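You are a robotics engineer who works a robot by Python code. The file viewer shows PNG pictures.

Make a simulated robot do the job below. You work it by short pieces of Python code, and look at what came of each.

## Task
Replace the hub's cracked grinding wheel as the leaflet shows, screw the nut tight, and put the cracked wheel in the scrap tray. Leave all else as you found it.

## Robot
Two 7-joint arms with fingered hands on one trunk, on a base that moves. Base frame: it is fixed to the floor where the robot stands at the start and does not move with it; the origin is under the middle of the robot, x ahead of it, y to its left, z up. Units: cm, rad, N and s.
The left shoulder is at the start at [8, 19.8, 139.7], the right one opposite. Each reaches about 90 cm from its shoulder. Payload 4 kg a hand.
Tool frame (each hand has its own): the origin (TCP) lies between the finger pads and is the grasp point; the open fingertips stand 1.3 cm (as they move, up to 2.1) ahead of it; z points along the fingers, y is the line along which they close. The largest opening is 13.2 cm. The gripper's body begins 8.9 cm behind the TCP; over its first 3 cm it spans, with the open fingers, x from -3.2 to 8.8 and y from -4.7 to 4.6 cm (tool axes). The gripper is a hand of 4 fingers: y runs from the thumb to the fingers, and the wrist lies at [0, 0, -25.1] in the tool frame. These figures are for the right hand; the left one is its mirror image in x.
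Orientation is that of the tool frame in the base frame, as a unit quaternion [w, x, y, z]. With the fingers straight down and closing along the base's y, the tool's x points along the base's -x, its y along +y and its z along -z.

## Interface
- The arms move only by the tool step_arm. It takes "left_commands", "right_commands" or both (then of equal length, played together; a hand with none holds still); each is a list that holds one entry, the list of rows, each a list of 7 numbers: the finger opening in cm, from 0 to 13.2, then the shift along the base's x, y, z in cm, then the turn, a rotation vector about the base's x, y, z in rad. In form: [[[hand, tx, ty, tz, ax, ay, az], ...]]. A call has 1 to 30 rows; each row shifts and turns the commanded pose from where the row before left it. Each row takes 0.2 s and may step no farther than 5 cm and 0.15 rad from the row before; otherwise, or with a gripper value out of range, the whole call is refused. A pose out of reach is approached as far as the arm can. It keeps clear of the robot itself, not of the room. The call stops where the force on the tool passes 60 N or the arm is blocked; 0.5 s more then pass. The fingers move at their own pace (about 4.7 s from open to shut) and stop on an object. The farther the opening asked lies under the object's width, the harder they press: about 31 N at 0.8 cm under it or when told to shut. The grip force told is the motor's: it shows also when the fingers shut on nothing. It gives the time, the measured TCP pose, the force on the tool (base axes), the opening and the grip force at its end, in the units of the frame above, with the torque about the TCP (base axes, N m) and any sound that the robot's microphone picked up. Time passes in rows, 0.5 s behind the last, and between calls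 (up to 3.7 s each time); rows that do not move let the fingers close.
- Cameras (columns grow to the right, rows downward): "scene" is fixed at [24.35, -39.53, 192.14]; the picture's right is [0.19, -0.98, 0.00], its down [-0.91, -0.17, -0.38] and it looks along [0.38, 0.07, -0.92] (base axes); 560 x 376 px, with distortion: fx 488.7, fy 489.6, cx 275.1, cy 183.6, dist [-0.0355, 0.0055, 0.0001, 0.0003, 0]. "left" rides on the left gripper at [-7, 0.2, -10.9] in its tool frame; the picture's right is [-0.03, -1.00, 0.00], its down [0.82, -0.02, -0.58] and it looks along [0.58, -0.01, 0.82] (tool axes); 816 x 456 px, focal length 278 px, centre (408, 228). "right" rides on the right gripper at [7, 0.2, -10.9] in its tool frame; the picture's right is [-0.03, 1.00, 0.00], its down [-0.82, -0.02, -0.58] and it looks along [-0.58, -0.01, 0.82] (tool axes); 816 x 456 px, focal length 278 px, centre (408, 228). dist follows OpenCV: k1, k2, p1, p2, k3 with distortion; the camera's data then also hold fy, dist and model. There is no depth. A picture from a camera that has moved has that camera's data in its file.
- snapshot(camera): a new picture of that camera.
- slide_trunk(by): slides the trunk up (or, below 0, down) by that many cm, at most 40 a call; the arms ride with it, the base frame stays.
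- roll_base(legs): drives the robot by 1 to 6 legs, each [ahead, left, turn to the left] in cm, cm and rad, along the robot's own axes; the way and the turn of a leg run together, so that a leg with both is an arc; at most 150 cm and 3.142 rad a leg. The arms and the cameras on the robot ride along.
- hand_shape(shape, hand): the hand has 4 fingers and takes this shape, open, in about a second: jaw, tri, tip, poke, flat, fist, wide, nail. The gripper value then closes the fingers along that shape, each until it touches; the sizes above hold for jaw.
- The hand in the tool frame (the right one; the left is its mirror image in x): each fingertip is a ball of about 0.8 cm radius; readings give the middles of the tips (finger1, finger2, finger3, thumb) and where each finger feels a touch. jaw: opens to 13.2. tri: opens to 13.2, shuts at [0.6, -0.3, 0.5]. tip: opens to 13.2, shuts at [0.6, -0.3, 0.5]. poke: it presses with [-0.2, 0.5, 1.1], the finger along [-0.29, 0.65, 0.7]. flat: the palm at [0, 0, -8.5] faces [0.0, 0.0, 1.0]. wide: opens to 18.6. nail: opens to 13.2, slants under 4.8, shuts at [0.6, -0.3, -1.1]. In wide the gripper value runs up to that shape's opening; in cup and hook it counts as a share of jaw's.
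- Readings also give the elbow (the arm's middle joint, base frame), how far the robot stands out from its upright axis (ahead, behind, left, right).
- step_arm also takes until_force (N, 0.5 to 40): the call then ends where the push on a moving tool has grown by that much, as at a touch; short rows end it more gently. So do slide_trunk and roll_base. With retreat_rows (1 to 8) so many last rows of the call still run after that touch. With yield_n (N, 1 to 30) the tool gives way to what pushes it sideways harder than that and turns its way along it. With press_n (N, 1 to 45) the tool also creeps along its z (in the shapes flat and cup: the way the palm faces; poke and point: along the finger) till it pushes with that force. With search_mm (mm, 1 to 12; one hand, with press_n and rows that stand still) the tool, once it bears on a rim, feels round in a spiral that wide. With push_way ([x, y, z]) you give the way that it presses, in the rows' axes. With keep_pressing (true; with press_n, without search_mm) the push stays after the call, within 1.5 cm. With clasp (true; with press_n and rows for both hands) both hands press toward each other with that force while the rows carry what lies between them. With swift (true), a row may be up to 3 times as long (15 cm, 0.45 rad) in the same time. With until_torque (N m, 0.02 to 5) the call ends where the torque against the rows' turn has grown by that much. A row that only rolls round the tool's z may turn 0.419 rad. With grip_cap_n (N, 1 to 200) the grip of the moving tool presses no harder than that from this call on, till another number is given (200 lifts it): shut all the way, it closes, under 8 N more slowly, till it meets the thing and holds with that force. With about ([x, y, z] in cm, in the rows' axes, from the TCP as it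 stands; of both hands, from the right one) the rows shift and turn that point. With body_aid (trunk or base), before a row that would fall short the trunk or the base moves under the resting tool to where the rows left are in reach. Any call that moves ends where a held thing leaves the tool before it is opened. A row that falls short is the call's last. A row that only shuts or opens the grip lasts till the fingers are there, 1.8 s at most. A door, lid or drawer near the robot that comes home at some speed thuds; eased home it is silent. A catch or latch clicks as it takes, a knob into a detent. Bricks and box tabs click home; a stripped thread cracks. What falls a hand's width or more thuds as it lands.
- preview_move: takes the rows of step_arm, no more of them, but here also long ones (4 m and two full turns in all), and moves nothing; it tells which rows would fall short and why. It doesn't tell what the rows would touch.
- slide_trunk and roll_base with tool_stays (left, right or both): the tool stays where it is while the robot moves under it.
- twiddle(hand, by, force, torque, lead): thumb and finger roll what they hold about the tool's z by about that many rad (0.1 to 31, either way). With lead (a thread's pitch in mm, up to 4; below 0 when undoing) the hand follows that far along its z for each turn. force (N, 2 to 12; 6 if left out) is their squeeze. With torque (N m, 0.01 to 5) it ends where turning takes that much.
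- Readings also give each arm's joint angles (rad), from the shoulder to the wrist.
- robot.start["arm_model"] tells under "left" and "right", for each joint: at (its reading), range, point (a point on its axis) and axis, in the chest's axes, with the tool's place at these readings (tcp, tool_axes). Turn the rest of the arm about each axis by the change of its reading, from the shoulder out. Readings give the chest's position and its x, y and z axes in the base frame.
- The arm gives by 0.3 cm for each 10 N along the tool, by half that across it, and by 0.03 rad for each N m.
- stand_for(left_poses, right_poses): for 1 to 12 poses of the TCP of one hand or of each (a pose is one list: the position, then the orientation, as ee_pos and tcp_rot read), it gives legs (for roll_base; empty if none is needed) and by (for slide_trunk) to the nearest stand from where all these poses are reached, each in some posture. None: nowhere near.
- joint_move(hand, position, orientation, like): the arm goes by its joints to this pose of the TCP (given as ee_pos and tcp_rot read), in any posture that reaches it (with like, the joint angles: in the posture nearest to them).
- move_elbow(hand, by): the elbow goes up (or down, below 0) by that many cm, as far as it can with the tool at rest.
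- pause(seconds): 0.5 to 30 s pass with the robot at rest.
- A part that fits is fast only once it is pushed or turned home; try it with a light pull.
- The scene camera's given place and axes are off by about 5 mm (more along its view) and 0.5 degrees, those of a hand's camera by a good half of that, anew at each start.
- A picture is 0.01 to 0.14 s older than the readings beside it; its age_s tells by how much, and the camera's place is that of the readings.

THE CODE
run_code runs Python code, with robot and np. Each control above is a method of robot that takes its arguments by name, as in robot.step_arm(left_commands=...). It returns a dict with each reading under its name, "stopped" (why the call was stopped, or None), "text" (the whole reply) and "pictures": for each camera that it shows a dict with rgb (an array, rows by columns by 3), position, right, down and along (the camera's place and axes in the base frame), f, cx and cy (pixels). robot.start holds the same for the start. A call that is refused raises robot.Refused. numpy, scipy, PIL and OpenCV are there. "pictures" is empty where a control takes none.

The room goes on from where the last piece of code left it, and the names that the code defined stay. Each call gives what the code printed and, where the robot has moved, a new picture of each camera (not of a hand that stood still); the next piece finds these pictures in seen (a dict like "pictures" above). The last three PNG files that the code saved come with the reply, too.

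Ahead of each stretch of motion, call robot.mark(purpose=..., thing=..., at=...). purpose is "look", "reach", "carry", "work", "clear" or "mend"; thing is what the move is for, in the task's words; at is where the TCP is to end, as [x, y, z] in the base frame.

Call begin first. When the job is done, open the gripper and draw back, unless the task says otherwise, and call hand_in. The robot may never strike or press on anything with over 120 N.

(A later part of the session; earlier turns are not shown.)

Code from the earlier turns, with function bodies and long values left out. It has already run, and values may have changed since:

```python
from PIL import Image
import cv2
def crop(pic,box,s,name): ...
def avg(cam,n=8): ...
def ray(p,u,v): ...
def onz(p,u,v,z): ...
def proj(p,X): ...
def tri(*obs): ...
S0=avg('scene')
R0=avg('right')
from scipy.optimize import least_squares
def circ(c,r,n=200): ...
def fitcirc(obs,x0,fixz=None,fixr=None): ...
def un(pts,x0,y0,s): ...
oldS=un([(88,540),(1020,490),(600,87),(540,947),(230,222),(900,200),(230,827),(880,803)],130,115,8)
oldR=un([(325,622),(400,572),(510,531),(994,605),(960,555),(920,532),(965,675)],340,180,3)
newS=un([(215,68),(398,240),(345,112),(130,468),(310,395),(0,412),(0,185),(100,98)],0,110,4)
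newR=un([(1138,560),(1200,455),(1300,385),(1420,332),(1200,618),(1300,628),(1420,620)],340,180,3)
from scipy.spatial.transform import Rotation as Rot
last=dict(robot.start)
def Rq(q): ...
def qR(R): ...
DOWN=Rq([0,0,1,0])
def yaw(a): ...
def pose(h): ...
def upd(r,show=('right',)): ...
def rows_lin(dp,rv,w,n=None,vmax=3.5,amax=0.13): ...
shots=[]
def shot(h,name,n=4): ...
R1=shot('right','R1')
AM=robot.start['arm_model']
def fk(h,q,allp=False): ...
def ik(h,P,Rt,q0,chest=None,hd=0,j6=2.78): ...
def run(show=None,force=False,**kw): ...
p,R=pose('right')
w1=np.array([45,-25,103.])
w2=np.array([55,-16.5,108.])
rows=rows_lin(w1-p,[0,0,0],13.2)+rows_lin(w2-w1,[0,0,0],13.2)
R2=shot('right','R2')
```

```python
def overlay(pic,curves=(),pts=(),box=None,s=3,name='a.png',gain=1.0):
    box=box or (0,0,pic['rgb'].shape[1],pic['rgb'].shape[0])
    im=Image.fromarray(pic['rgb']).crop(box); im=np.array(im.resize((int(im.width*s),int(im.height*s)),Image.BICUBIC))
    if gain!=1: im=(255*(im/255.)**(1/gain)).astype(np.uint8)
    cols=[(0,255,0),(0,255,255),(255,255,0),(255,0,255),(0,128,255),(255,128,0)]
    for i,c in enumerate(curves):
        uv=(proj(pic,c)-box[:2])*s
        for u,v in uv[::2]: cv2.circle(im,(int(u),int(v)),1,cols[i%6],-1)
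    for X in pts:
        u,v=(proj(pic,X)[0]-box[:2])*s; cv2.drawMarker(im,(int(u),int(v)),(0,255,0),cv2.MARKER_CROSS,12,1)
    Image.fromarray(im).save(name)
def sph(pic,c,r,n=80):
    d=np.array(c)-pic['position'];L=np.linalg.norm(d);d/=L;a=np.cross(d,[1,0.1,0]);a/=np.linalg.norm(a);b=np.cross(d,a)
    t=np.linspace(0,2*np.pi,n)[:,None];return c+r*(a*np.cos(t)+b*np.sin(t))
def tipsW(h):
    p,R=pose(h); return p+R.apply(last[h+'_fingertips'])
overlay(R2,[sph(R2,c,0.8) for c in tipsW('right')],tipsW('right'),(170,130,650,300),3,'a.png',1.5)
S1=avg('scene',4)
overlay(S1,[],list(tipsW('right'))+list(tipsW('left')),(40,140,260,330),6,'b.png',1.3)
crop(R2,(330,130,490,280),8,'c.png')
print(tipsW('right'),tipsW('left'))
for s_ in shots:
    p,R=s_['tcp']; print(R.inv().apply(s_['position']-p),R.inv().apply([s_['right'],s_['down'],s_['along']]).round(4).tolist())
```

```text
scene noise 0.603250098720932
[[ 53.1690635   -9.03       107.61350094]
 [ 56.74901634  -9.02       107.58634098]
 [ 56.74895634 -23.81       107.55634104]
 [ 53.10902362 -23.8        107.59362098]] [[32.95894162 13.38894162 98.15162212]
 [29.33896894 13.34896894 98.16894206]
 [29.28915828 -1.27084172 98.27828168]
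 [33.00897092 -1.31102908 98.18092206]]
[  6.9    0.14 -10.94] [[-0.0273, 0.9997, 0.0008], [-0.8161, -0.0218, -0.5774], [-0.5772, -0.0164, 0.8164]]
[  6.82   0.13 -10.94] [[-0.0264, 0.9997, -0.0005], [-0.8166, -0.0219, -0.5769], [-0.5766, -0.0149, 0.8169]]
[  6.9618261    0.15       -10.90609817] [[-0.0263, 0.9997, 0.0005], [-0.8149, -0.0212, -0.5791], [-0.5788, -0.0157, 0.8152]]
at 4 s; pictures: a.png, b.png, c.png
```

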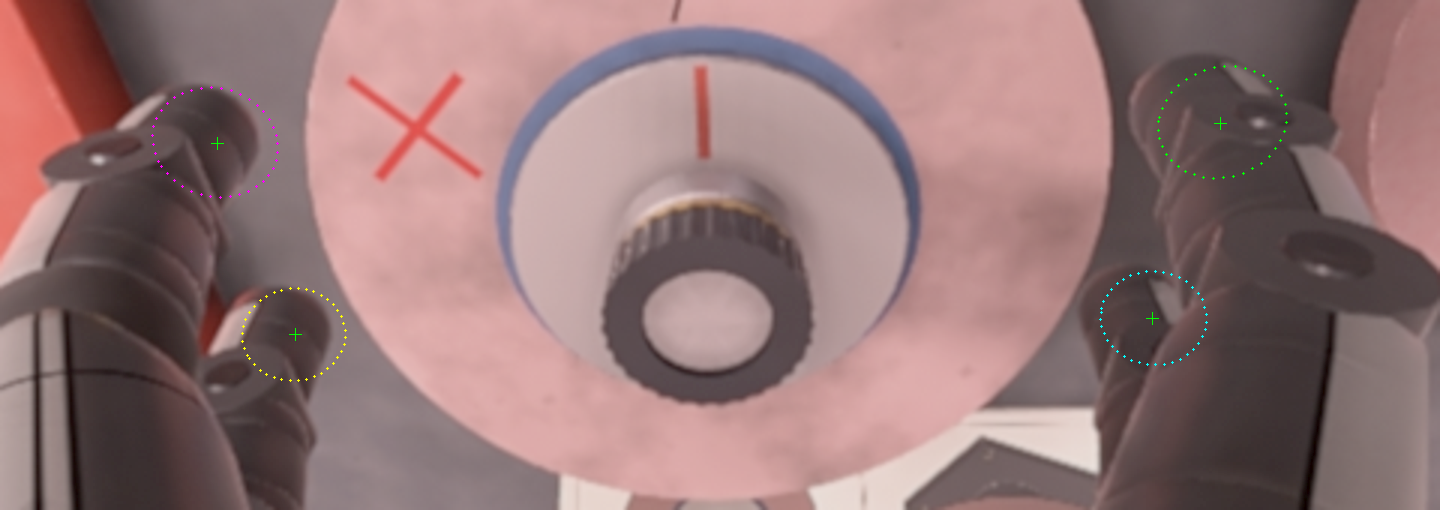

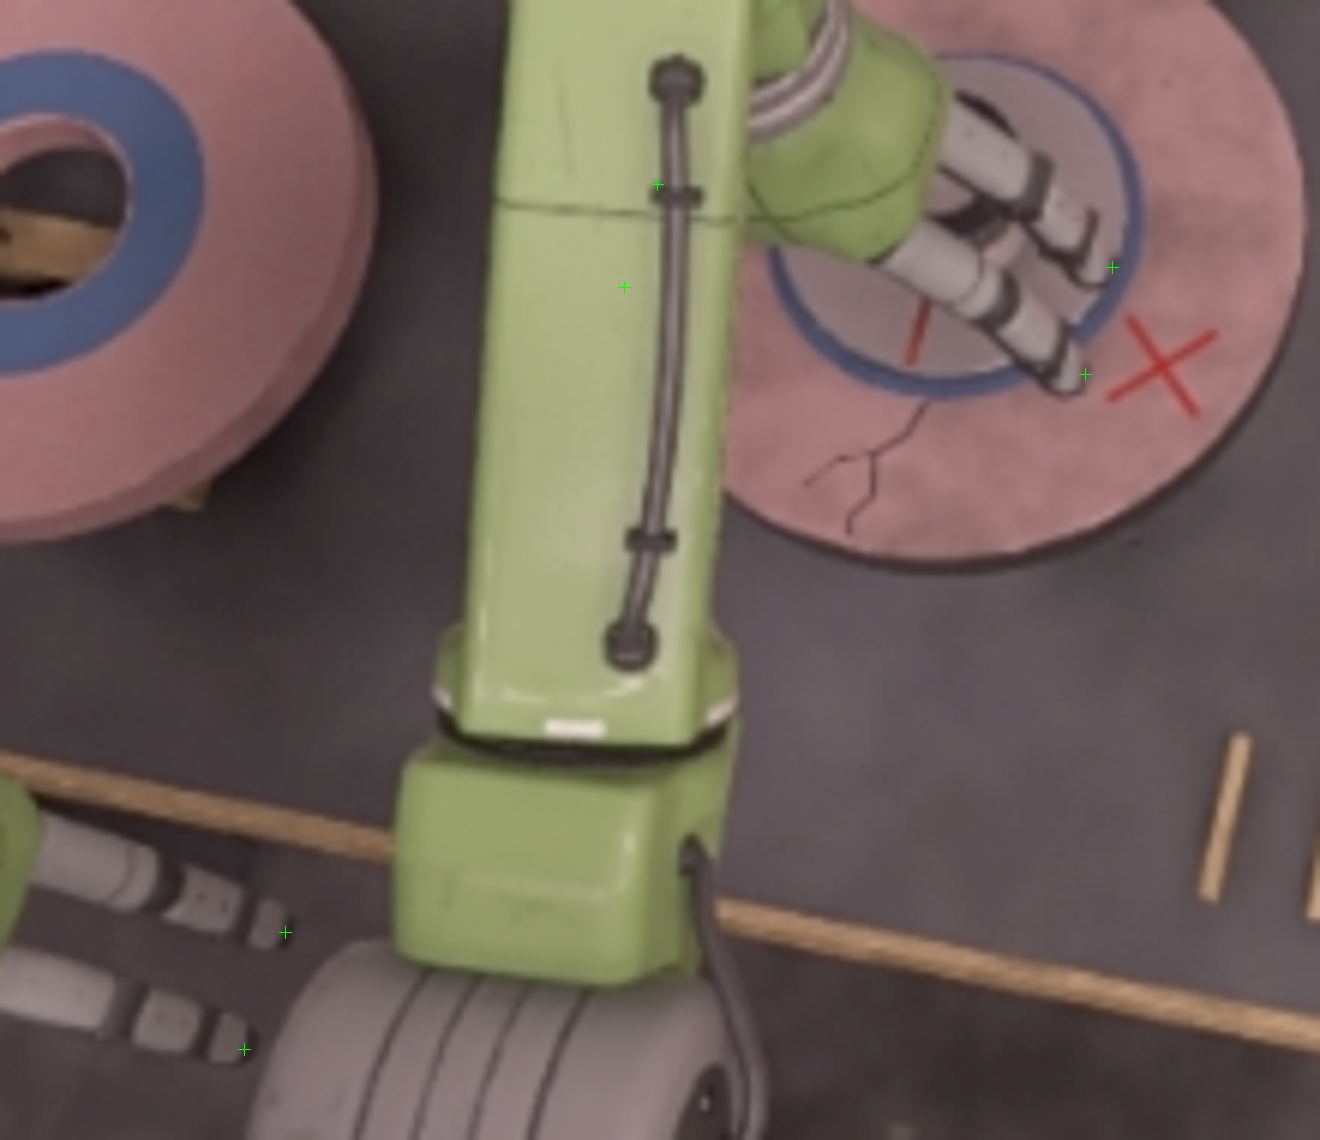

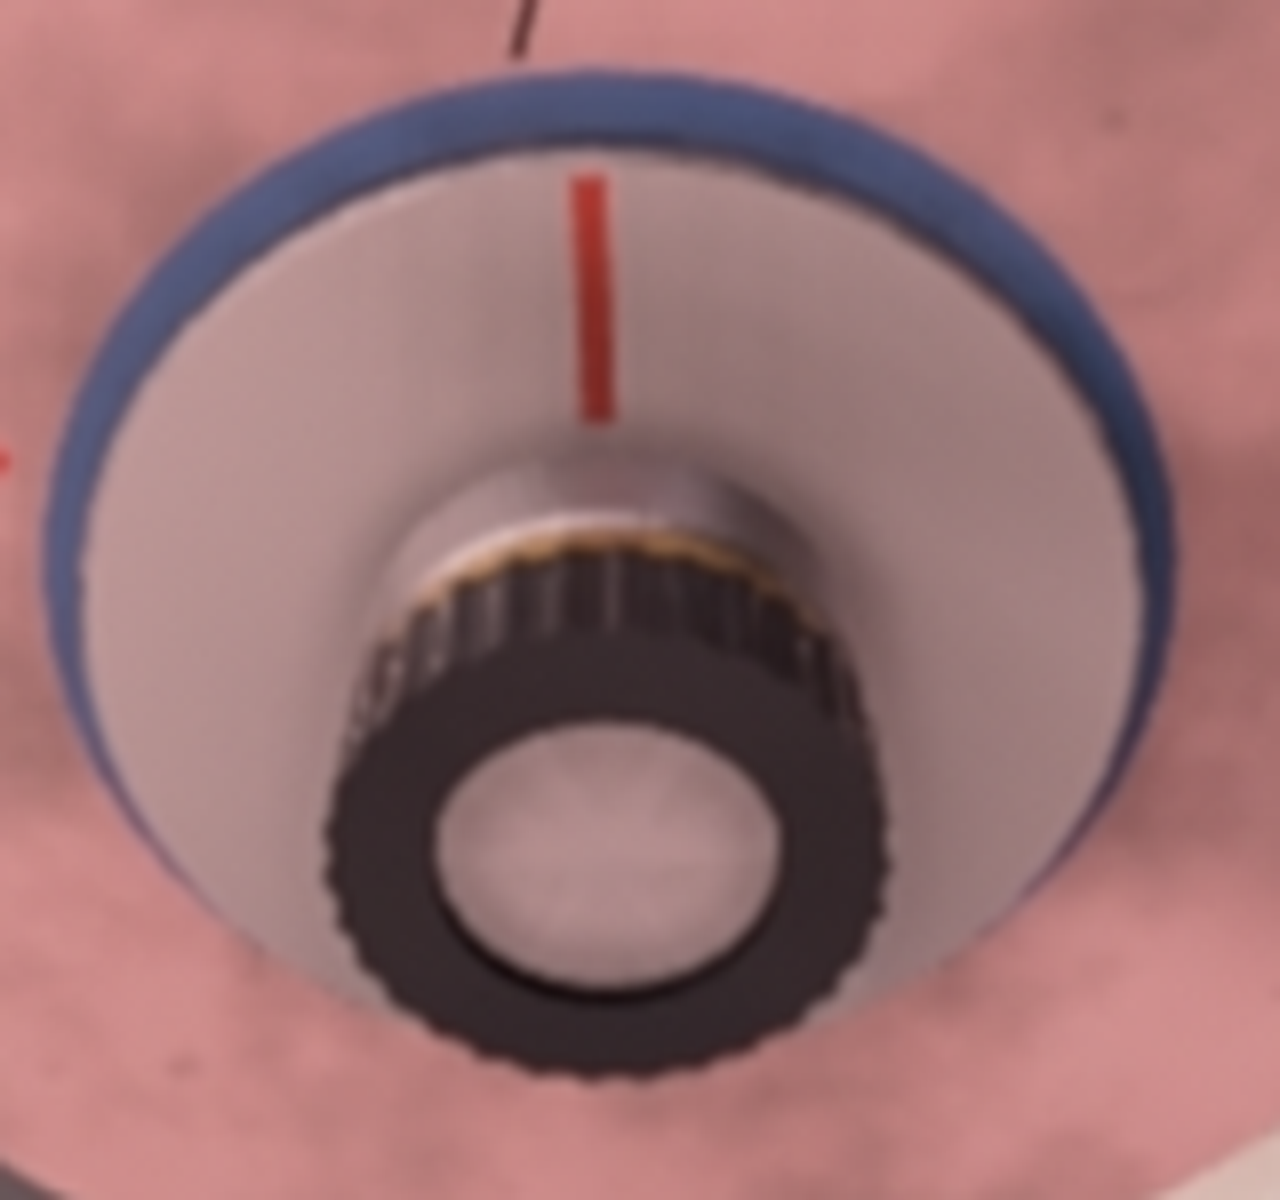

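```python
from scipy.ndimage import map_coordinates, gaussian_filter
CAL={'right':np.zeros(6),'left':np.zeros(6),'scene':np.zeros(6)}
def cor(p,c=None):
    h=p.get('hand','scene'); c=CAL[h] if c is None else c
    A=np.stack([p['right'],p['down'],p['along']],1); U,_,Vt=np.linalg.svd(A);A=U@Vt
    B=A@Rot.from_rotvec(c[3:]).as_matrix(); q=dict(p)
    q['position']=p['position']+A@c[:3]; q['right'],q['down'],q['along']=B.T; return q
def edges(p,c,r,angs,w=3.0,minG=4,raw=False):
    q=p if raw else cor(p); img=gaussian_filter(p['rgb'].astype(float),(0.5,0.5,0)); out=[]
    for a in np.radians(angs):
        X=np.array([c[0]+r*np.cos(a),c[1]+r*np.sin(a),c[2]]); T=np.array([-np.sin(a),np.cos(a),0])*.01
        u=proj(q,X)[0]; t=proj(q,X+T)[0]-u; t/=np.linalg.norm(t); n=np.array([t[1],-t[0]])
        s=np.arange(-w,w+.01,0.1); prof=0
        for k in(-1,0,1):
            P_=u+s[:,None]*n+k*t-0.5
            prof=prof+np.stack([map_coordinates(img[...,ch],[P_[:,1],P_[:,0]],order=1) for ch in range(3)],1)/3
        g=np.linalg.norm(gaussian_filter(np.gradient(prof,axis=0),(4,0)),axis=1)*10; i=g.argmax()
        if 2<i<len(s)-3 and g[i]>minG: out.append(u+s[i]*n)
    return np.array(out)
def rays(p,uv):
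    uv=np.asarray(uv,float)
    if 'dist' in p:
        K=np.array([[p['f'],0,p['cx']],[0,p['fy'],p['cy']],[0,0,1]]); xy=cv2.undistortPoints(uv[:,None,:],K,np.array(p['dist']))[:,0]
    else: xy=(uv-[p['cx'],p['cy']])/p['f']
    d=p['along']+xy[:,:1]*p['right']+xy[:,1:]*p['down']; return d/np.linalg.norm(d,axis=1)[:,None]
def cres(q,uv,c,r):
    uv=np.asarray(uv,float);d=rays(q,uv);o=q['position'];X=o+d*((c[2]-o[2])/d[:,2])[:,None]
    e=X[:,:2]-c[:2];e/=np.linalg.norm(e,axis=1)[:,None]
    Y=np.c_[c[:2]+e*r,np.full(len(e),c[2])];T=np.c_[-e[:,1],e[:,0],0*e[:,0]]*.01
    a=proj(q,Y);t=proj(q,Y+T)-a;t/=np.linalg.norm(t,axis=1)[:,None]
    return (uv-a)[:,0]*t[:,1]-(uv-a)[:,1]*t[:,0]
# camera in tool frame (mean)
def toolcam(h):
    L=[s for s in shots if s['hand']==h]
    q=dict(L[0]); q['position']=np.mean([s['tcp'][1].inv().apply(s['position']-s['tcp'][0]) for s in L],0)
    for k in('right','down','along'): q[k]=np.mean([s['tcp'][1].inv().apply(s[k]) for s in L],0)
    return q
tipobs={'right':[([1.8,7.4,.5],un([(1130,110),(1150,72),(1195,54),(1235,63)],170,130,3)),([-1.8,7.4,.5],un([(1081,310),(1095,278),(1130,264),(1165,275)],170,130,3)),
([-1.8,-7.4,.5],un([(331,330),(315,298),(280,287),(245,300)],170,130,3)),([1.8,-7.4,.5],un([(258,133),(240,98),(195,85),(160,95)],170,130,3))]}
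PTS={'X':[(R2,309.3,172.7),(R1,467,382.3),(S0,233.9,201)],'fork':[(R2,409.3,109),(S0,185.4,215.5)],
'cend':[(R2,330+518/8,130+58/8),(S0,130+514/8,115+738/8)],'mo':[(R2,330+589/8,130+175/8),(S0,130+493/8,115+686/8)],'mi':[(R2,330+597/8,130+424/8),(S0,130+519/8,115+590/8)],
's1':[(R0,389.7,260),(R1,386,249.3),(R2,231,39),(S0,264.5,266.2)],'s2':[(R0,424.3,259.3),(R1,420.3,248.3),(R2,270.5,38),(S0,247,262.5)],
's1n':[(S0,259.5,293),(R0,385.7,215.5)]}
tw=tipsW('right');tl=tipsW('left')
KNOWN=[(S1,tw[2],40+1092/6,140+266/6),(S1,tw[3],40+1064/6,140+372/6),(S1,tl[2],40+228/6,140+1040/6),(S1,tl[3],40+268/6,140+925/6)]
CIR={'old':dict(ax='hub',z=95.6,r=12.5,obs=[(S0,oldS),(R0,oldR),(R2,un([(217,290),(1021,290),(620,650),(350,555),(900,560),(330,20),(900,20)],200,80,3)+[(406,57)])]),
'blot':dict(ax='hub',z=95.6,r=6.7,obs=[(S0,un([(302,510),(806,490),(560,268),(540,733)],130,115,8)),(R2,un([(42,570),(1177,560),(600,68),(200,215),(1000,200)],330,130,8))]),
'nutin':dict(ax='hub',z=100.5,r=1.7,obs=[(S0,un([(461,428),(600,420),(530,361),(530,488)],130,115,8)),(R2,un([(435,850),(782,850),(605,720),(605,1005)],330,130,8))]),
'nut':dict(ax='hub',z=100.5,r=2.8,obs=[(S0,un([(417,428),(643,420),(530,320)],130,115,8)),(R2,un([(326,850),(889,850),(605,630),(605,1080)],330,130,8))]),
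'fl':dict(ax='hub',z=96.5,r=6.2,obs=[(S0,un([(318,500),(783,480),(555,279),(540,696)],130,115,8)),(R2,un([(83,600),(1143,600),(600,150),(240,272),(980,268)],330,130,8))]),
'new':dict(ax='new',z=90,r=12.5,obs=[(S0,newS),(R0,newR),(R2,[(626,187),(700,235),(660,100),(780,217)])]),
}
AX={'hub':np.array([62.2,-16.1]),'new':np.array([58.2,20.9])}
def bundle(verbose=True):
    pn=list(PTS);cn=list(CIR);an=list(AX)
    x0=np.r_[CAL['right'],CAL['left'],CAL['scene'],np.concatenate([tri(*[(cor(p),u,v) for p,u,v in PTS[k]])[0] for k in pn]),np.concatenate([AX[a] for a in an]),np.concatenate([[CIR[k]['z'],CIR[k]['r']] for k in cn])]
    tc={h:toolcam(h) for h in tipobs}
    def unpack(x):
        c={'right':x[:6],'left':x[6:12],'scene':x[12:18]};i=18
        P_=dict(zip(pn,x[i:i+3*len(pn)].reshape(-1,3)));i+=3*len(pn)
        A=dict(zip(an,x[i:i+2*len(an)].reshape(-1,2)));i+=2*len(an)
        return c,P_,A,dict(zip(cn,x[i:].reshape(-1,2)))
    def res(x,parts=False):
        c,P_,A,C=unpack(x);o={};cache={}
        def cc(p):
            if id(p) not in cache: cache[id(p)]=cor(p,c[p.get('hand','scene')])
            return cache[id(p)]
        o['prior']=np.r_[c['right']/([.3]*3+[.005]*3),c['left']/([.3]*3+[.005]*3),c['scene']/([.5,.5,1]+[.009]*3)]*.5
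        for k in pn:o[k]=np.concatenate([proj(cc(p),P_[k])[0]-[u,v] for p,u,v in PTS[k]])
        o['known']=np.concatenate([proj(cc(p),X)[0]-[u,v] for p,X,u,v in KNOWN])*.5
        for h in tipobs:
            q=cc(tc[h]);L=[]
            for X,uv in tipobs[h]:
                d=rays(q,uv);e=np.array(X)-q['position'];L.append((np.linalg.norm(np.cross(d,e),axis=1)-.8)/np.linalg.norm(e)*278)
            o['tips'+h]=np.concatenate(L)*.7
        for k in cn:o[k]=np.concatenate([cres(cc(p),uv,np.r_[A[CIR[k]['ax']],C[k][0]],C[k][1])*min(1,np.sqrt(8/len(uv))) for p,uv in CIR[k]['obs'] if len(uv)])
        return o if parts else np.concatenate(list(o.values()))
    s=least_squares(res,x0,loss='soft_l1',f_scale=1.0,x_scale='jac');c,P_,A,C=unpack(s.x)
    CAL.update(c);AX.update(A)
    for k in cn:CIR[k]['z'],CIR[k]['r']=C[k]
    if verbose:
        print({k:v.round(4).tolist() for k,v in c.items()});print({k:v.round(2).tolist() for k,v in P_.items()});print({k:v.round(2).tolist() for k,v in A.items()});print({k:v.round(2).tolist() for k,v in C.items()})
        print({k:round(float(np.sqrt((v**2).mean())),2) for k,v in res(s.x,True).items()})
    return P_
PP=bundle()
def allc(): return [circ(np.r_[AX[v['ax']],v['z']],v['r']) for v in CIR.values()]
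overlay(cor(R2),allc(),[],(250,0,816,310),2.5,'a.png')
```

```text
{'right': [0.3791, 0.1664, -0.1565, 0.0082, -0.0037, 0.0023], 'left': [-0.0, -0.0, -0.0, -0.0, 0.0, -0.0], 'scene': [0.934, 0.3628, -0.8485, 0.0028, -0.001, -0.0008]}
{'X': [57.82, -25.01, 96.18], 'fork': [52.66, -15.99, 96.74], 'cend': [54.86, -17.24, 96.39], 'mo': [55.82, -16.54, 97.21], 'mi': [58.54, -16.56, 97.3], 's1': [47.83, -33.5, 85.91], 's2': [47.86, -29.55, 85.87], 's1n': [41.78, -33.5, 85.86]}
{'hub': [61.87, -16.53], 'new': [58.03, 20.59]}
{'old': [95.98, 12.57], 'blot': [96.08, 6.81], 'nutin': [100.83, 1.81], 'nut': [100.88, 2.9], 'fl': [96.81, 6.22], 'new': [89.75, 12.75]}
{'prior': 0.38, 'X': 0.15, 'fork': 0.16, 'cend': 0.09, 'mo': 0.08, 'mi': 0.08, 's1': 0.31, 's2': 0.32, 's1n': 0.26, 'known': 0.2, 'tipsright': 0.39, 'old': 1.39, 'blot': 0.22, 'nutin': 0.21, 'nut': 0.09, 'fl': 0.45, 'new': 1.66}
at 4 s; pictures: a.png
```

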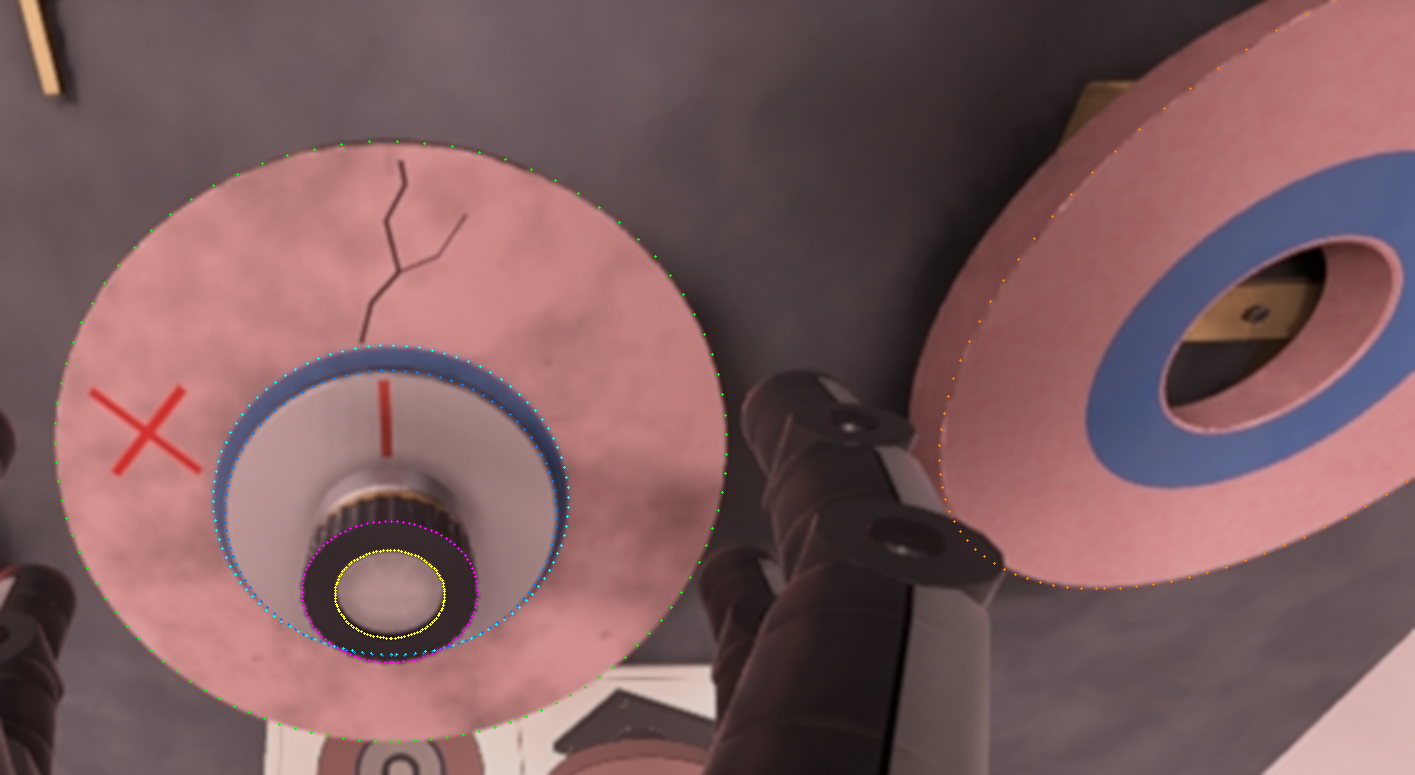

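```python
def refresh(k,pics,w=2.5):
    v=CIR[k]; v['obs']=[(p,edges(p,np.r_[AX[v['ax']],v['z']],v['r'],a,w)) for p,a in pics]
A=lambda a,b,s=6:np.arange(a,b,s)
refresh('old',[(S0,A(0,360)),(R2,A(0,360)),(R0,A(205,236,3)),(R1,A(200,250,3))],3)
refresh('new',[(S0,np.r_[A(-200,40)]),(R2,A(-175,-25)),(R0,A(-140,-30)),(R1,A(-140,-30))],3)
PP=bundle()
def goto(h,P,Rt=None,w=None,n=None,**k):
    p,R=pose(h); rv=np.zeros(3) if Rt is None else (Rt*R.inv()).as_rotvec()
    return rows_lin(np.array(P)-p,rv,last[h+'_width'] if w is None else w,n,**k)
tgt=np.r_[AX['hub'],104]
rows=goto('right',tgt,yaw(-2.5),7.5,amax=0.148)
robot.mark(purpose='reach',thing='nut',at=list(tgt))
r=run(right_commands=[rows])
R3=shot('right','R3'); overlay(cor(R3),allc()[:5],[],(200,0,620,340),3,'a.png',1.3)
```

```text
{'right': [0.3253, 0.1227, -0.1649, 0.0051, -0.0008, 0.0041], 'left': [-0.0, -0.0, -0.0, -0.0, 0.0, -0.0], 'scene': [0.5012, 0.2028, -0.6566, 0.0018, 0.0028, -0.001]}
{'X': [57.84, -24.98, 96.25], 'fork': [52.68, -15.97, 96.78], 'cend': [54.89, -17.22, 96.39], 'mo': [55.86, -16.52, 97.2], 'mi': [58.59, -16.54, 97.26], 's1': [47.91, -33.46, 85.87], 's2': [47.94, -29.5, 85.86], 's1n': [41.87, -33.47, 85.81]}
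{'hub': [61.93, -16.5], 'new': [57.84, 20.1]}
{'old': [96.04, 12.54], 'blot': [96.05, 6.81], 'nutin': [100.8, 1.82], 'nut': [100.85, 2.91], 'fl': [96.77, 6.23], 'new': [90.3, 12.56]}
{'prior': 0.27, 'X': 0.2, 'fork': 0.07, 'cend': 0.02, 'mo': 0.15, 'mi': 0.12, 's1': 0.25, 's2': 0.21, 's1n': 0.2, 'known': 0.11, 'tipsright': 0.38, 'old': 0.23, 'blot': 0.2, 'nutin': 0.23, 'nut': 0.13, 'fl': 0.48, 'new': 0.25}
t 7.6 stopped: None
right [61.9, -16.5, 103.97] yaw/p/r [-2.505e+00  6.000e-03 -2.000e-03] F [0.0, 0.2, 0.4] M [0.02, 0.0, -0.04] w 7.55 g 0.1 q [-0.061, 0.672, 0.145, 1.234, 1.868, 2.836, 2.864]
  > right joints allow a turn about the tool's z of: [0.175, -6.283]
right noise 3.461636698985696
at 8 s; pictures: scene, right, a.png
```

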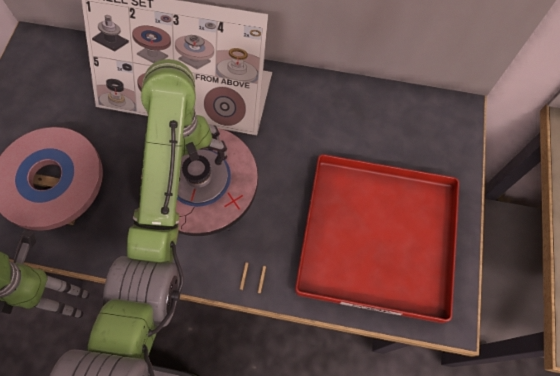

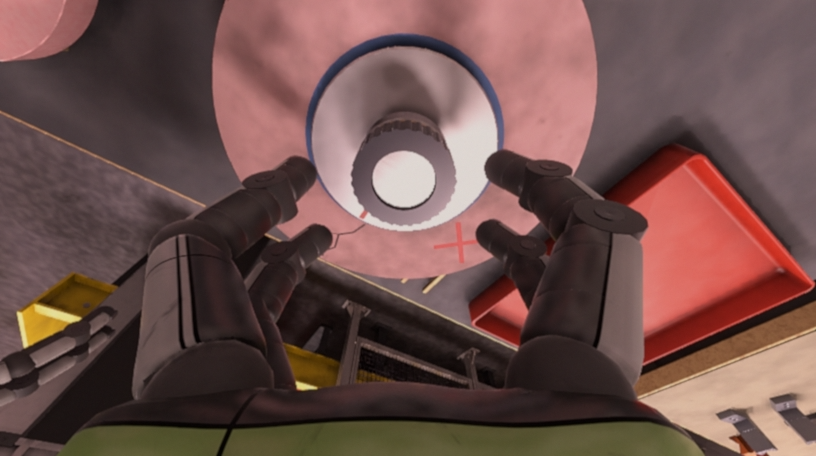

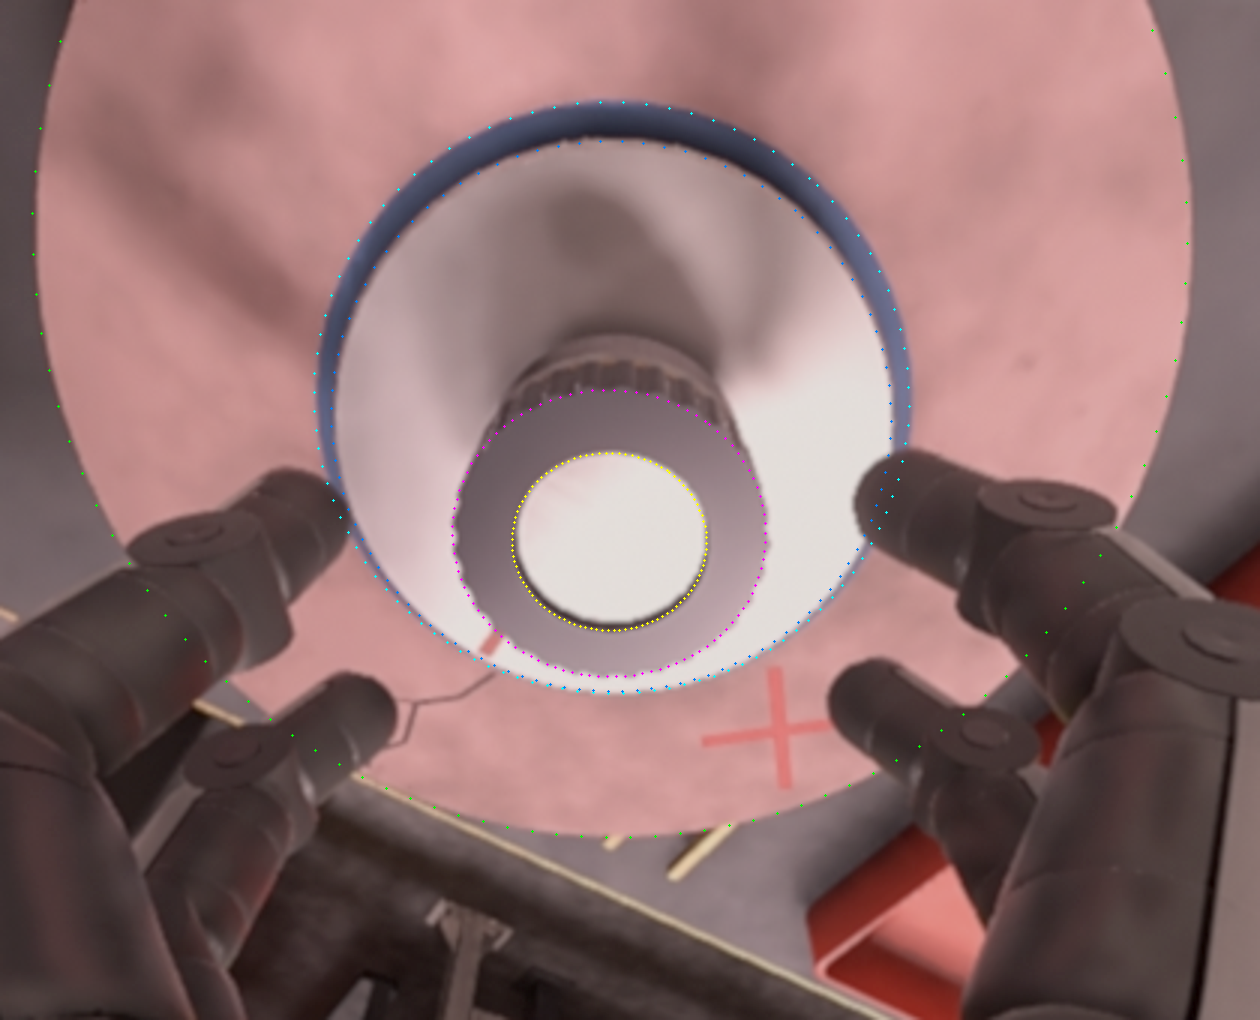

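```python
def addobs(k,p,a,w=2.5):
    v=CIR[k]; v['obs'].append((p,edges(p,np.r_[AX[v['ax']],v['z']],v['r'],a,w)))
PTS['X'].append((R3,200+779/3,733/3));PTS['fork'].append((R3,200+414/3,704/3))
addobs('old',R3,np.r_[A(-80,-15),A(90,150),A(195,245)])
refresh('blot',[(S0,A(130,300)),(R2,A(90,270)),(R3,A(-50,125))],1.5)
refresh('nut',[(S0,A(-70,120)),(R2,A(-80,80)),(R3,A(135,300))],1.8)
PP=bundle()
def oncyl(p,u,v,c,r):
    o,d=ray(cor(p),u,v); e=o[:2]-c; a=d[:2]@d[:2];b=2*e@d[:2];cc=e@e-r*r; D=b*b-4*a*cc
    return [(o+d*(-b+s*np.sqrt(D))/(2*a)).round(2) for s in(-1,1)]
for nm,v,r_ in[('nutbot',548,2.9),('washer',530,2.8),('collartop',512,2.9),('collarbase',452,2.9)]:
    print(nm,oncyl(R2,330+605/8,130+v/8,AX['hub'],r_)[0])
print('wheel bottom',oncyl(R0,340+480/3,180+465/3,AX['hub'],12.5)[0],oncyl(R0,340+1300/3,180+310/3,AX['new'],12.5)[0])
print('table edge',[onz(cor(S0),u,v,85.3).round(2) for u,v in [(300,316.5),(477,351)]],[onz(cor(R0),u,v,85.3).round(2) for u,v in [(408,181),(100,190)]])
crop(R3,(340,100,470,240),8,'a.png')
```

```text
{'right': [0.3592, 0.1184, -0.1507, 0.0038, -0.0032, 0.0038], 'left': [-0.0, 0.0, 0.0, 0.0, -0.0, -0.0], 'scene': [0.4989, 0.2314, -0.67, 0.0022, 0.0034, -0.0006]}
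{'X': [57.91, -25.02, 96.21], 'fork': [52.85, -15.95, 96.17], 'cend': [54.95, -17.25, 96.31], 'mo': [55.92, -16.55, 97.11], 'mi': [58.66, -16.57, 97.19], 's1': [47.94, -33.5, 85.89], 's2': [47.97, -29.54, 85.87], 's1n': [41.9, -33.51, 85.82]}
{'hub': [61.96, -16.54], 'new': [57.92, 20.09]}
{'old': [96.04, 12.53], 'blot': [96.11, 6.79], 'nutin': [100.8, 1.82], 'nut': [100.87, 2.91], 'fl': [96.77, 6.23], 'new': [90.23, 12.58]}
{'prior': 0.27, 'X': 0.29, 'fork': 0.34, 'cend': 0.01, 'mo': 0.15, 'mi': 0.11, 's1': 0.25, 's2': 0.2, 's1n': 0.22, 'known': 0.21, 'tipsright': 0.4, 'old': 0.26, 'blot': 0.09, 'nutin': 0.24, 'nut': 0.11, 'fl': 0.48, 'new': 0.25}
nutbot [ 59.06 -16.48  99.22]
washer [ 59.16 -16.49  98.65]
collartop [ 59.06 -16.49  98.44]
collarbase [ 59.06 -16.5   97.05]
wheel bottom [ 51.   -22.56  93.67] [51.09  9.62 87.73]
table edge [array([ 38.7 , -43.08,  85.3 ]), array([ 38.61, -80.91,  85.3 ])] [array([ 38.38, -31.1 ,  85.3 ]), array([ 38.38, -61.43,  85.3 ])]
at 8 s; pictures: a.png
```

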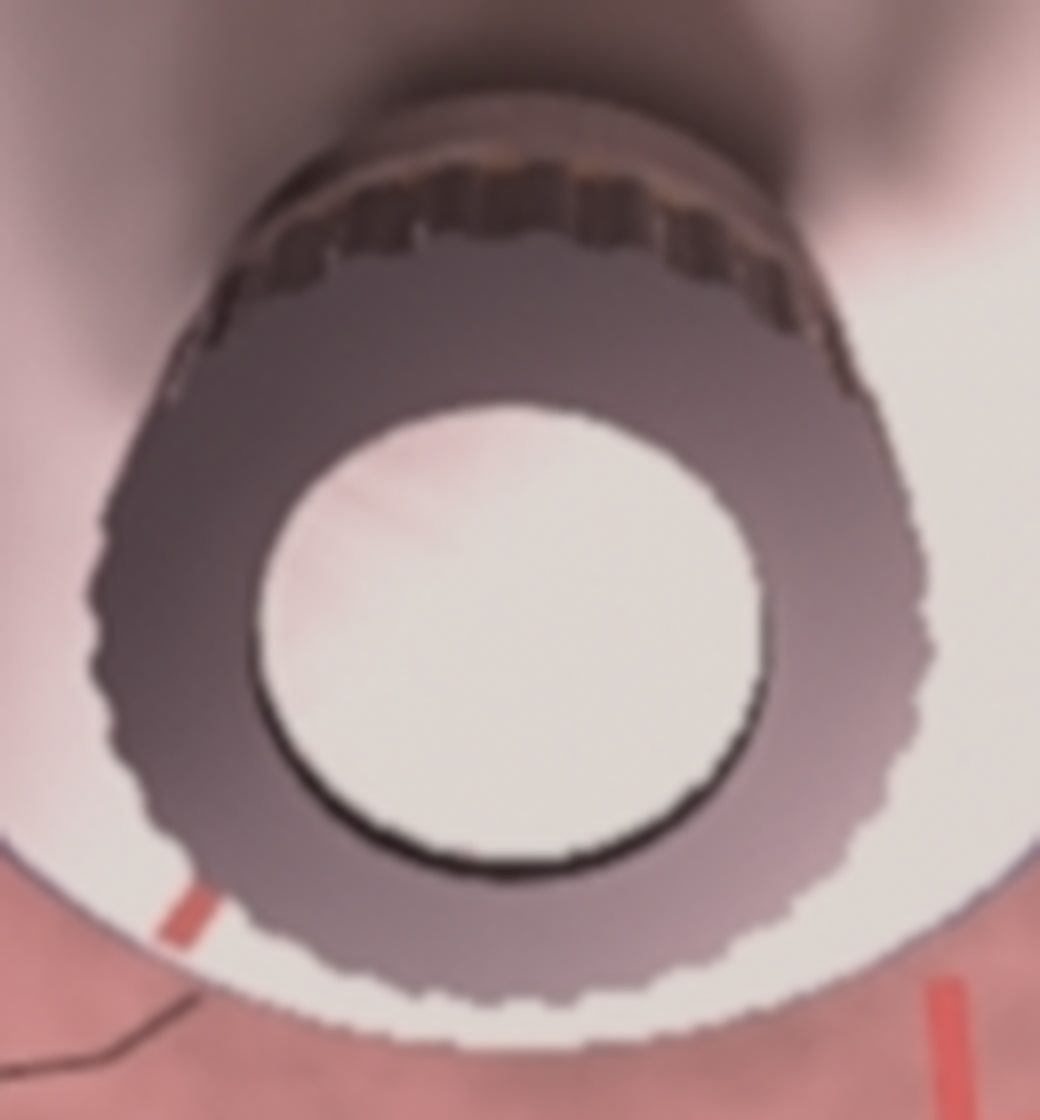

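```python
H=AX['hub'].copy()
tgt=np.r_[H,100.5]
robot.mark(purpose='reach',thing='nut',at=list(tgt))
rows=goto('right',tgt,yaw(-2.5),6.2,n=3)+[[3.8,0,0,0,0,0,0]]*2
r=run(right_commands=[rows]); print(last['right_fingertips'])
R4=shot('right','R4'); overlay(cor(R4),allc()[2:4],[],(260,50,560,300),4,'a.png',1.3)
```

```text
PREVIEW: right hand would fall short: row 3 (row 3: joint 7 at its end (1 is at the shoulder); short by 0.8 cm and 0.0 rad; another posture of the arm reaches the last pose; with body_aid the robot looks for a place from which the rows are in reach)
right fingertips at the last pose, as now bent (base frame): [[66.1, -19.0, 100.0], [63.3, -21.2, 99.9], [57.9, -14.0, 99.9], [60.7, -11.7, 100.0]]
Traceback (most recent call last):
  File "code11", line 6, in <module>
    r=run(right_commands=[rows]); print(last['right_fingertips'])
  File "code6", line 6, in run
    print('PREVIEW:',pv); raise RuntimeError('preview short')
                          ^^^^^^^^^^^^^^^^^^^^^^^^^^^^^^^^^^^
RuntimeError: preview short
at 8 s; pictures: scene
```

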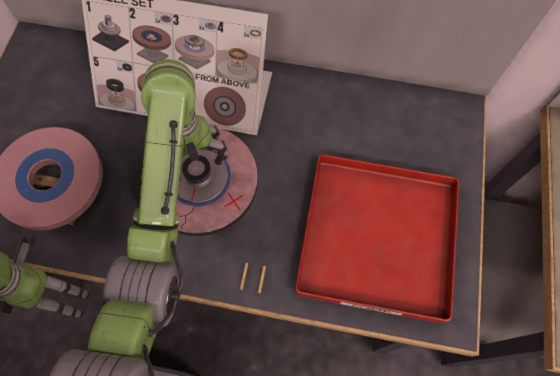

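```python
for y0 in(-2.4,-2.3,-2.2,-2.1):
    rows=goto('right',tgt,yaw(y0),6.2,n=3)+[[3.8,0,0,0,0,0,0]]*2
    if 'short' not in robot.preview_move(right_commands=[rows])['text']:break
print(y0)
r=run(right_commands=[rows]); print(last['right_fingertips'])
R4=shot('right','R4'); overlay(cor(R4),allc()[2:4],[],(260,50,560,300),4,'a.png',1.3)
```

```text
-2.4
t 10.5 stopped: None
right [62.16, -16.57, 100.31] yaw/p/r [-2.399 -0.006 -0.004] F [2.6, 0.5, -1.9] M [0.02, -0.01, 0.03] w 4.33 g 20.4 q [-0.061, 0.684, 0.03, 1.281, 2.047, 2.634, 2.939]
  > left_mean force: [0.01, 0.08, -0.18]
  > right_mean force: [0.72, 0.21, -0.24]
  > right_touch: [[1.46, 2.41, 0.38], [-1.62, 2.43, 0.48], [-1.62, -2.47, 0.44], [1.58, -2.26, 0.39]]
  > right joints allow a turn about the tool's z of: [0.0, -6.283]
[[1.79, 2.78, 0.36], [-1.77, 2.87, 0.49], [-1.76, -3.02, 0.52], [1.95, -2.68, 0.42]]
right noise 3.9695765429460823
at 11 s; pictures: scene, right, a.png
```

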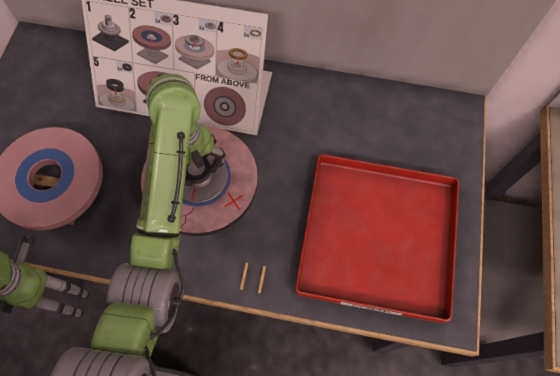

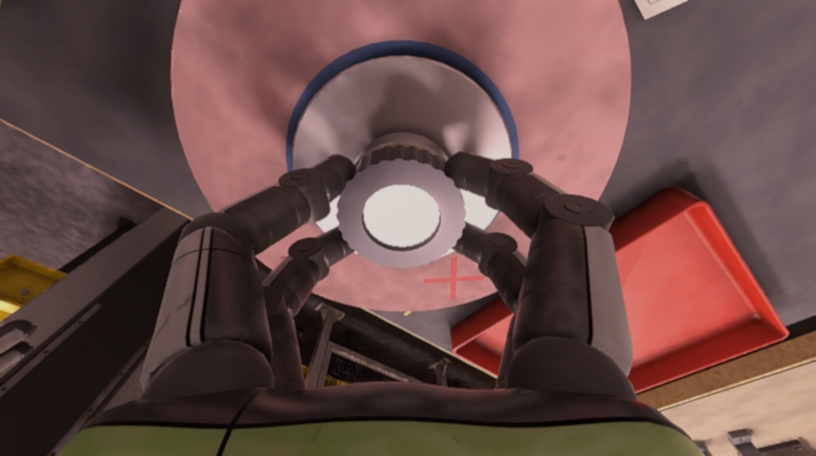

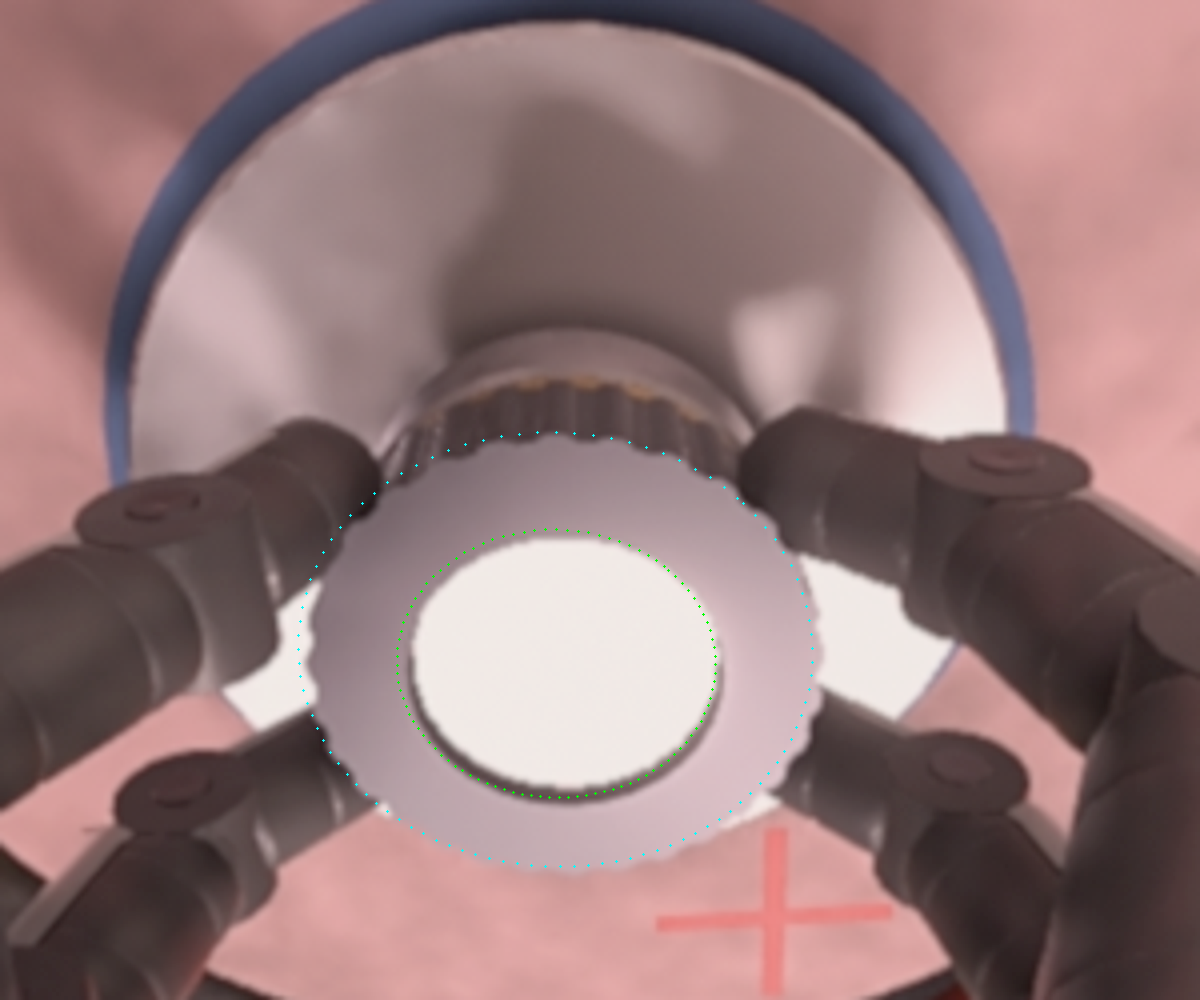

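```python
robot.mark(purpose='work',thing='nut',at=list(tgt))
rows=[[3.0,-0.05,0,0.03,0,0,0]]+[[3.0,-0.01,0,0.008,0,0,0.14]]*5
r=run(right_commands=[rows],until_torque=2.5); print(last['right_fingertips'])
R5=shot('right','R5'); overlay(cor(R5),allc()[2:4],[],(260,50,560,300),4,'a.png',1.3)
```

```text
t 12.2 stopped: None
right [61.96, -16.41, 100.25] yaw/p/r [-1.694e+00 -4.000e-03  1.000e-03] F [4.8, 4.3, -5.4] M [-0.01, -0.1, -0.03] w 4.29 g 31.0 q [-0.061, 0.641, 0.117, 1.237, 2.056, 2.628, 2.241]
  > right_touch: [[1.64, 2.41, 0.41], [-1.6, 2.62, 0.46], [-1.67, -2.51, 0.48], [1.57, -2.36, 0.4]]
  > right joints allow a turn about the tool's z of: [0.698, -5.585]
[[1.79, 2.78, 0.36], [-1.77, 2.87, 0.49], [-1.79, -2.85, 0.53], [1.95, -2.68, 0.42]]
right noise 1.3149821600488758
at 12 s; pictures: scene, right, a.png
```

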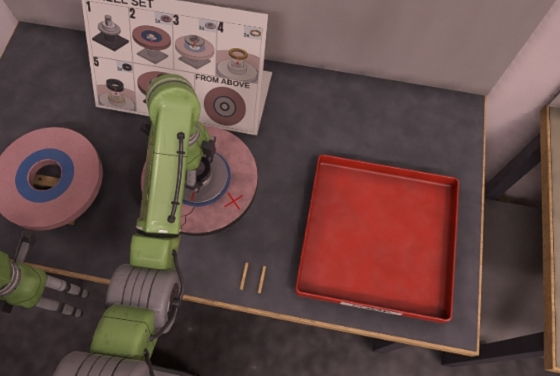

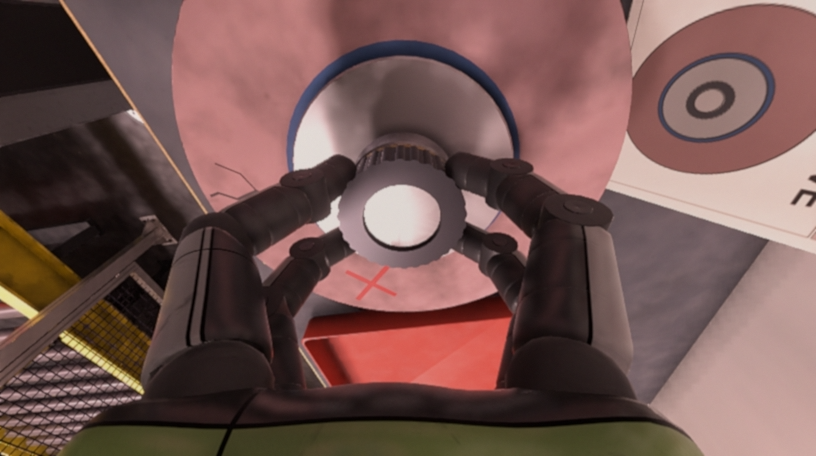

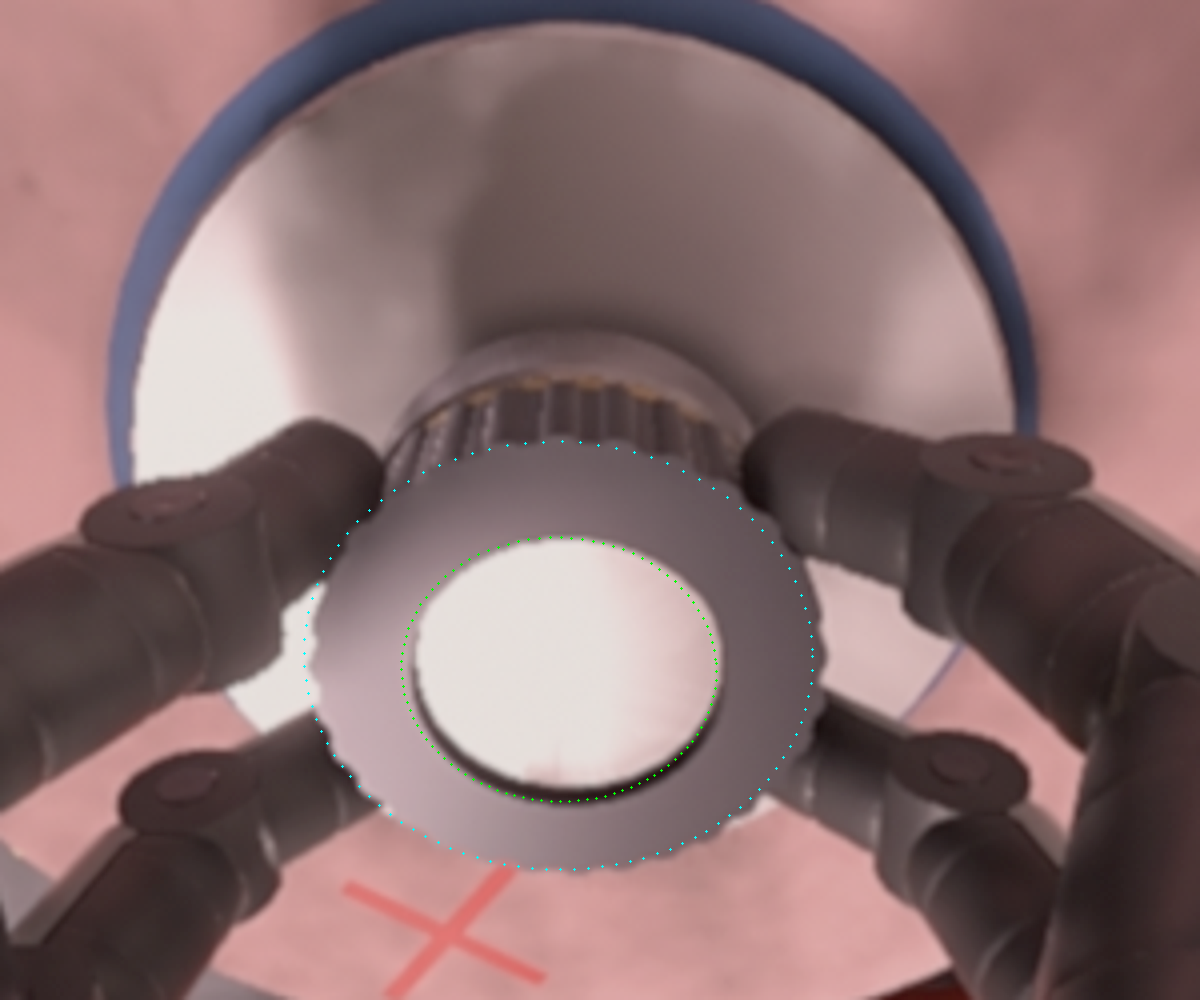

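```python
def spin(ang,dz,w,dxy=(0,0)):
    n=int(np.ceil(abs(ang)/0.41)); return [[w,dxy[0]/n,dxy[1]/n,dz/n,0,0,ang/n] for i in range(n)]
r=run(right_commands=[spin(4.9,0.15,3.0,(0.05,0.05))],until_torque=1.5); print(last['right_fingertips'])
turned=5.6
R6=shot('right','R6'); overlay(cor(R6),allc()[1:4],[],(260,30,560,300),4,'a.png',1.3)
```

```text
t 15.0 stopped: None
right [62.21, -16.49, 100.52] yaw/p/r [-3.072 -0.008 -0.004] F [6.2, 1.1, -7.1] M [0.0, 0.04, -0.06] w 4.31 g 30.9 q [-0.063, 0.372, 0.845, 0.609, 2.304, 2.286, -2.412]
  > right_touch: [[1.66, 2.41, 0.38], [-1.58, 2.51, 0.48], [-1.69, -2.44, 0.62], [1.66, -2.31, 0.45]]
  > right joints allow a turn about the tool's z of: [5.585, -0.698]
[[1.79, 2.78, 0.36], [-1.77, 2.87, 0.49], [-1.79, -2.85, 0.53], [1.95, -2.68, 0.42]]
right noise 4.640235755212577
at 15 s; pictures: scene, right, a.png
```

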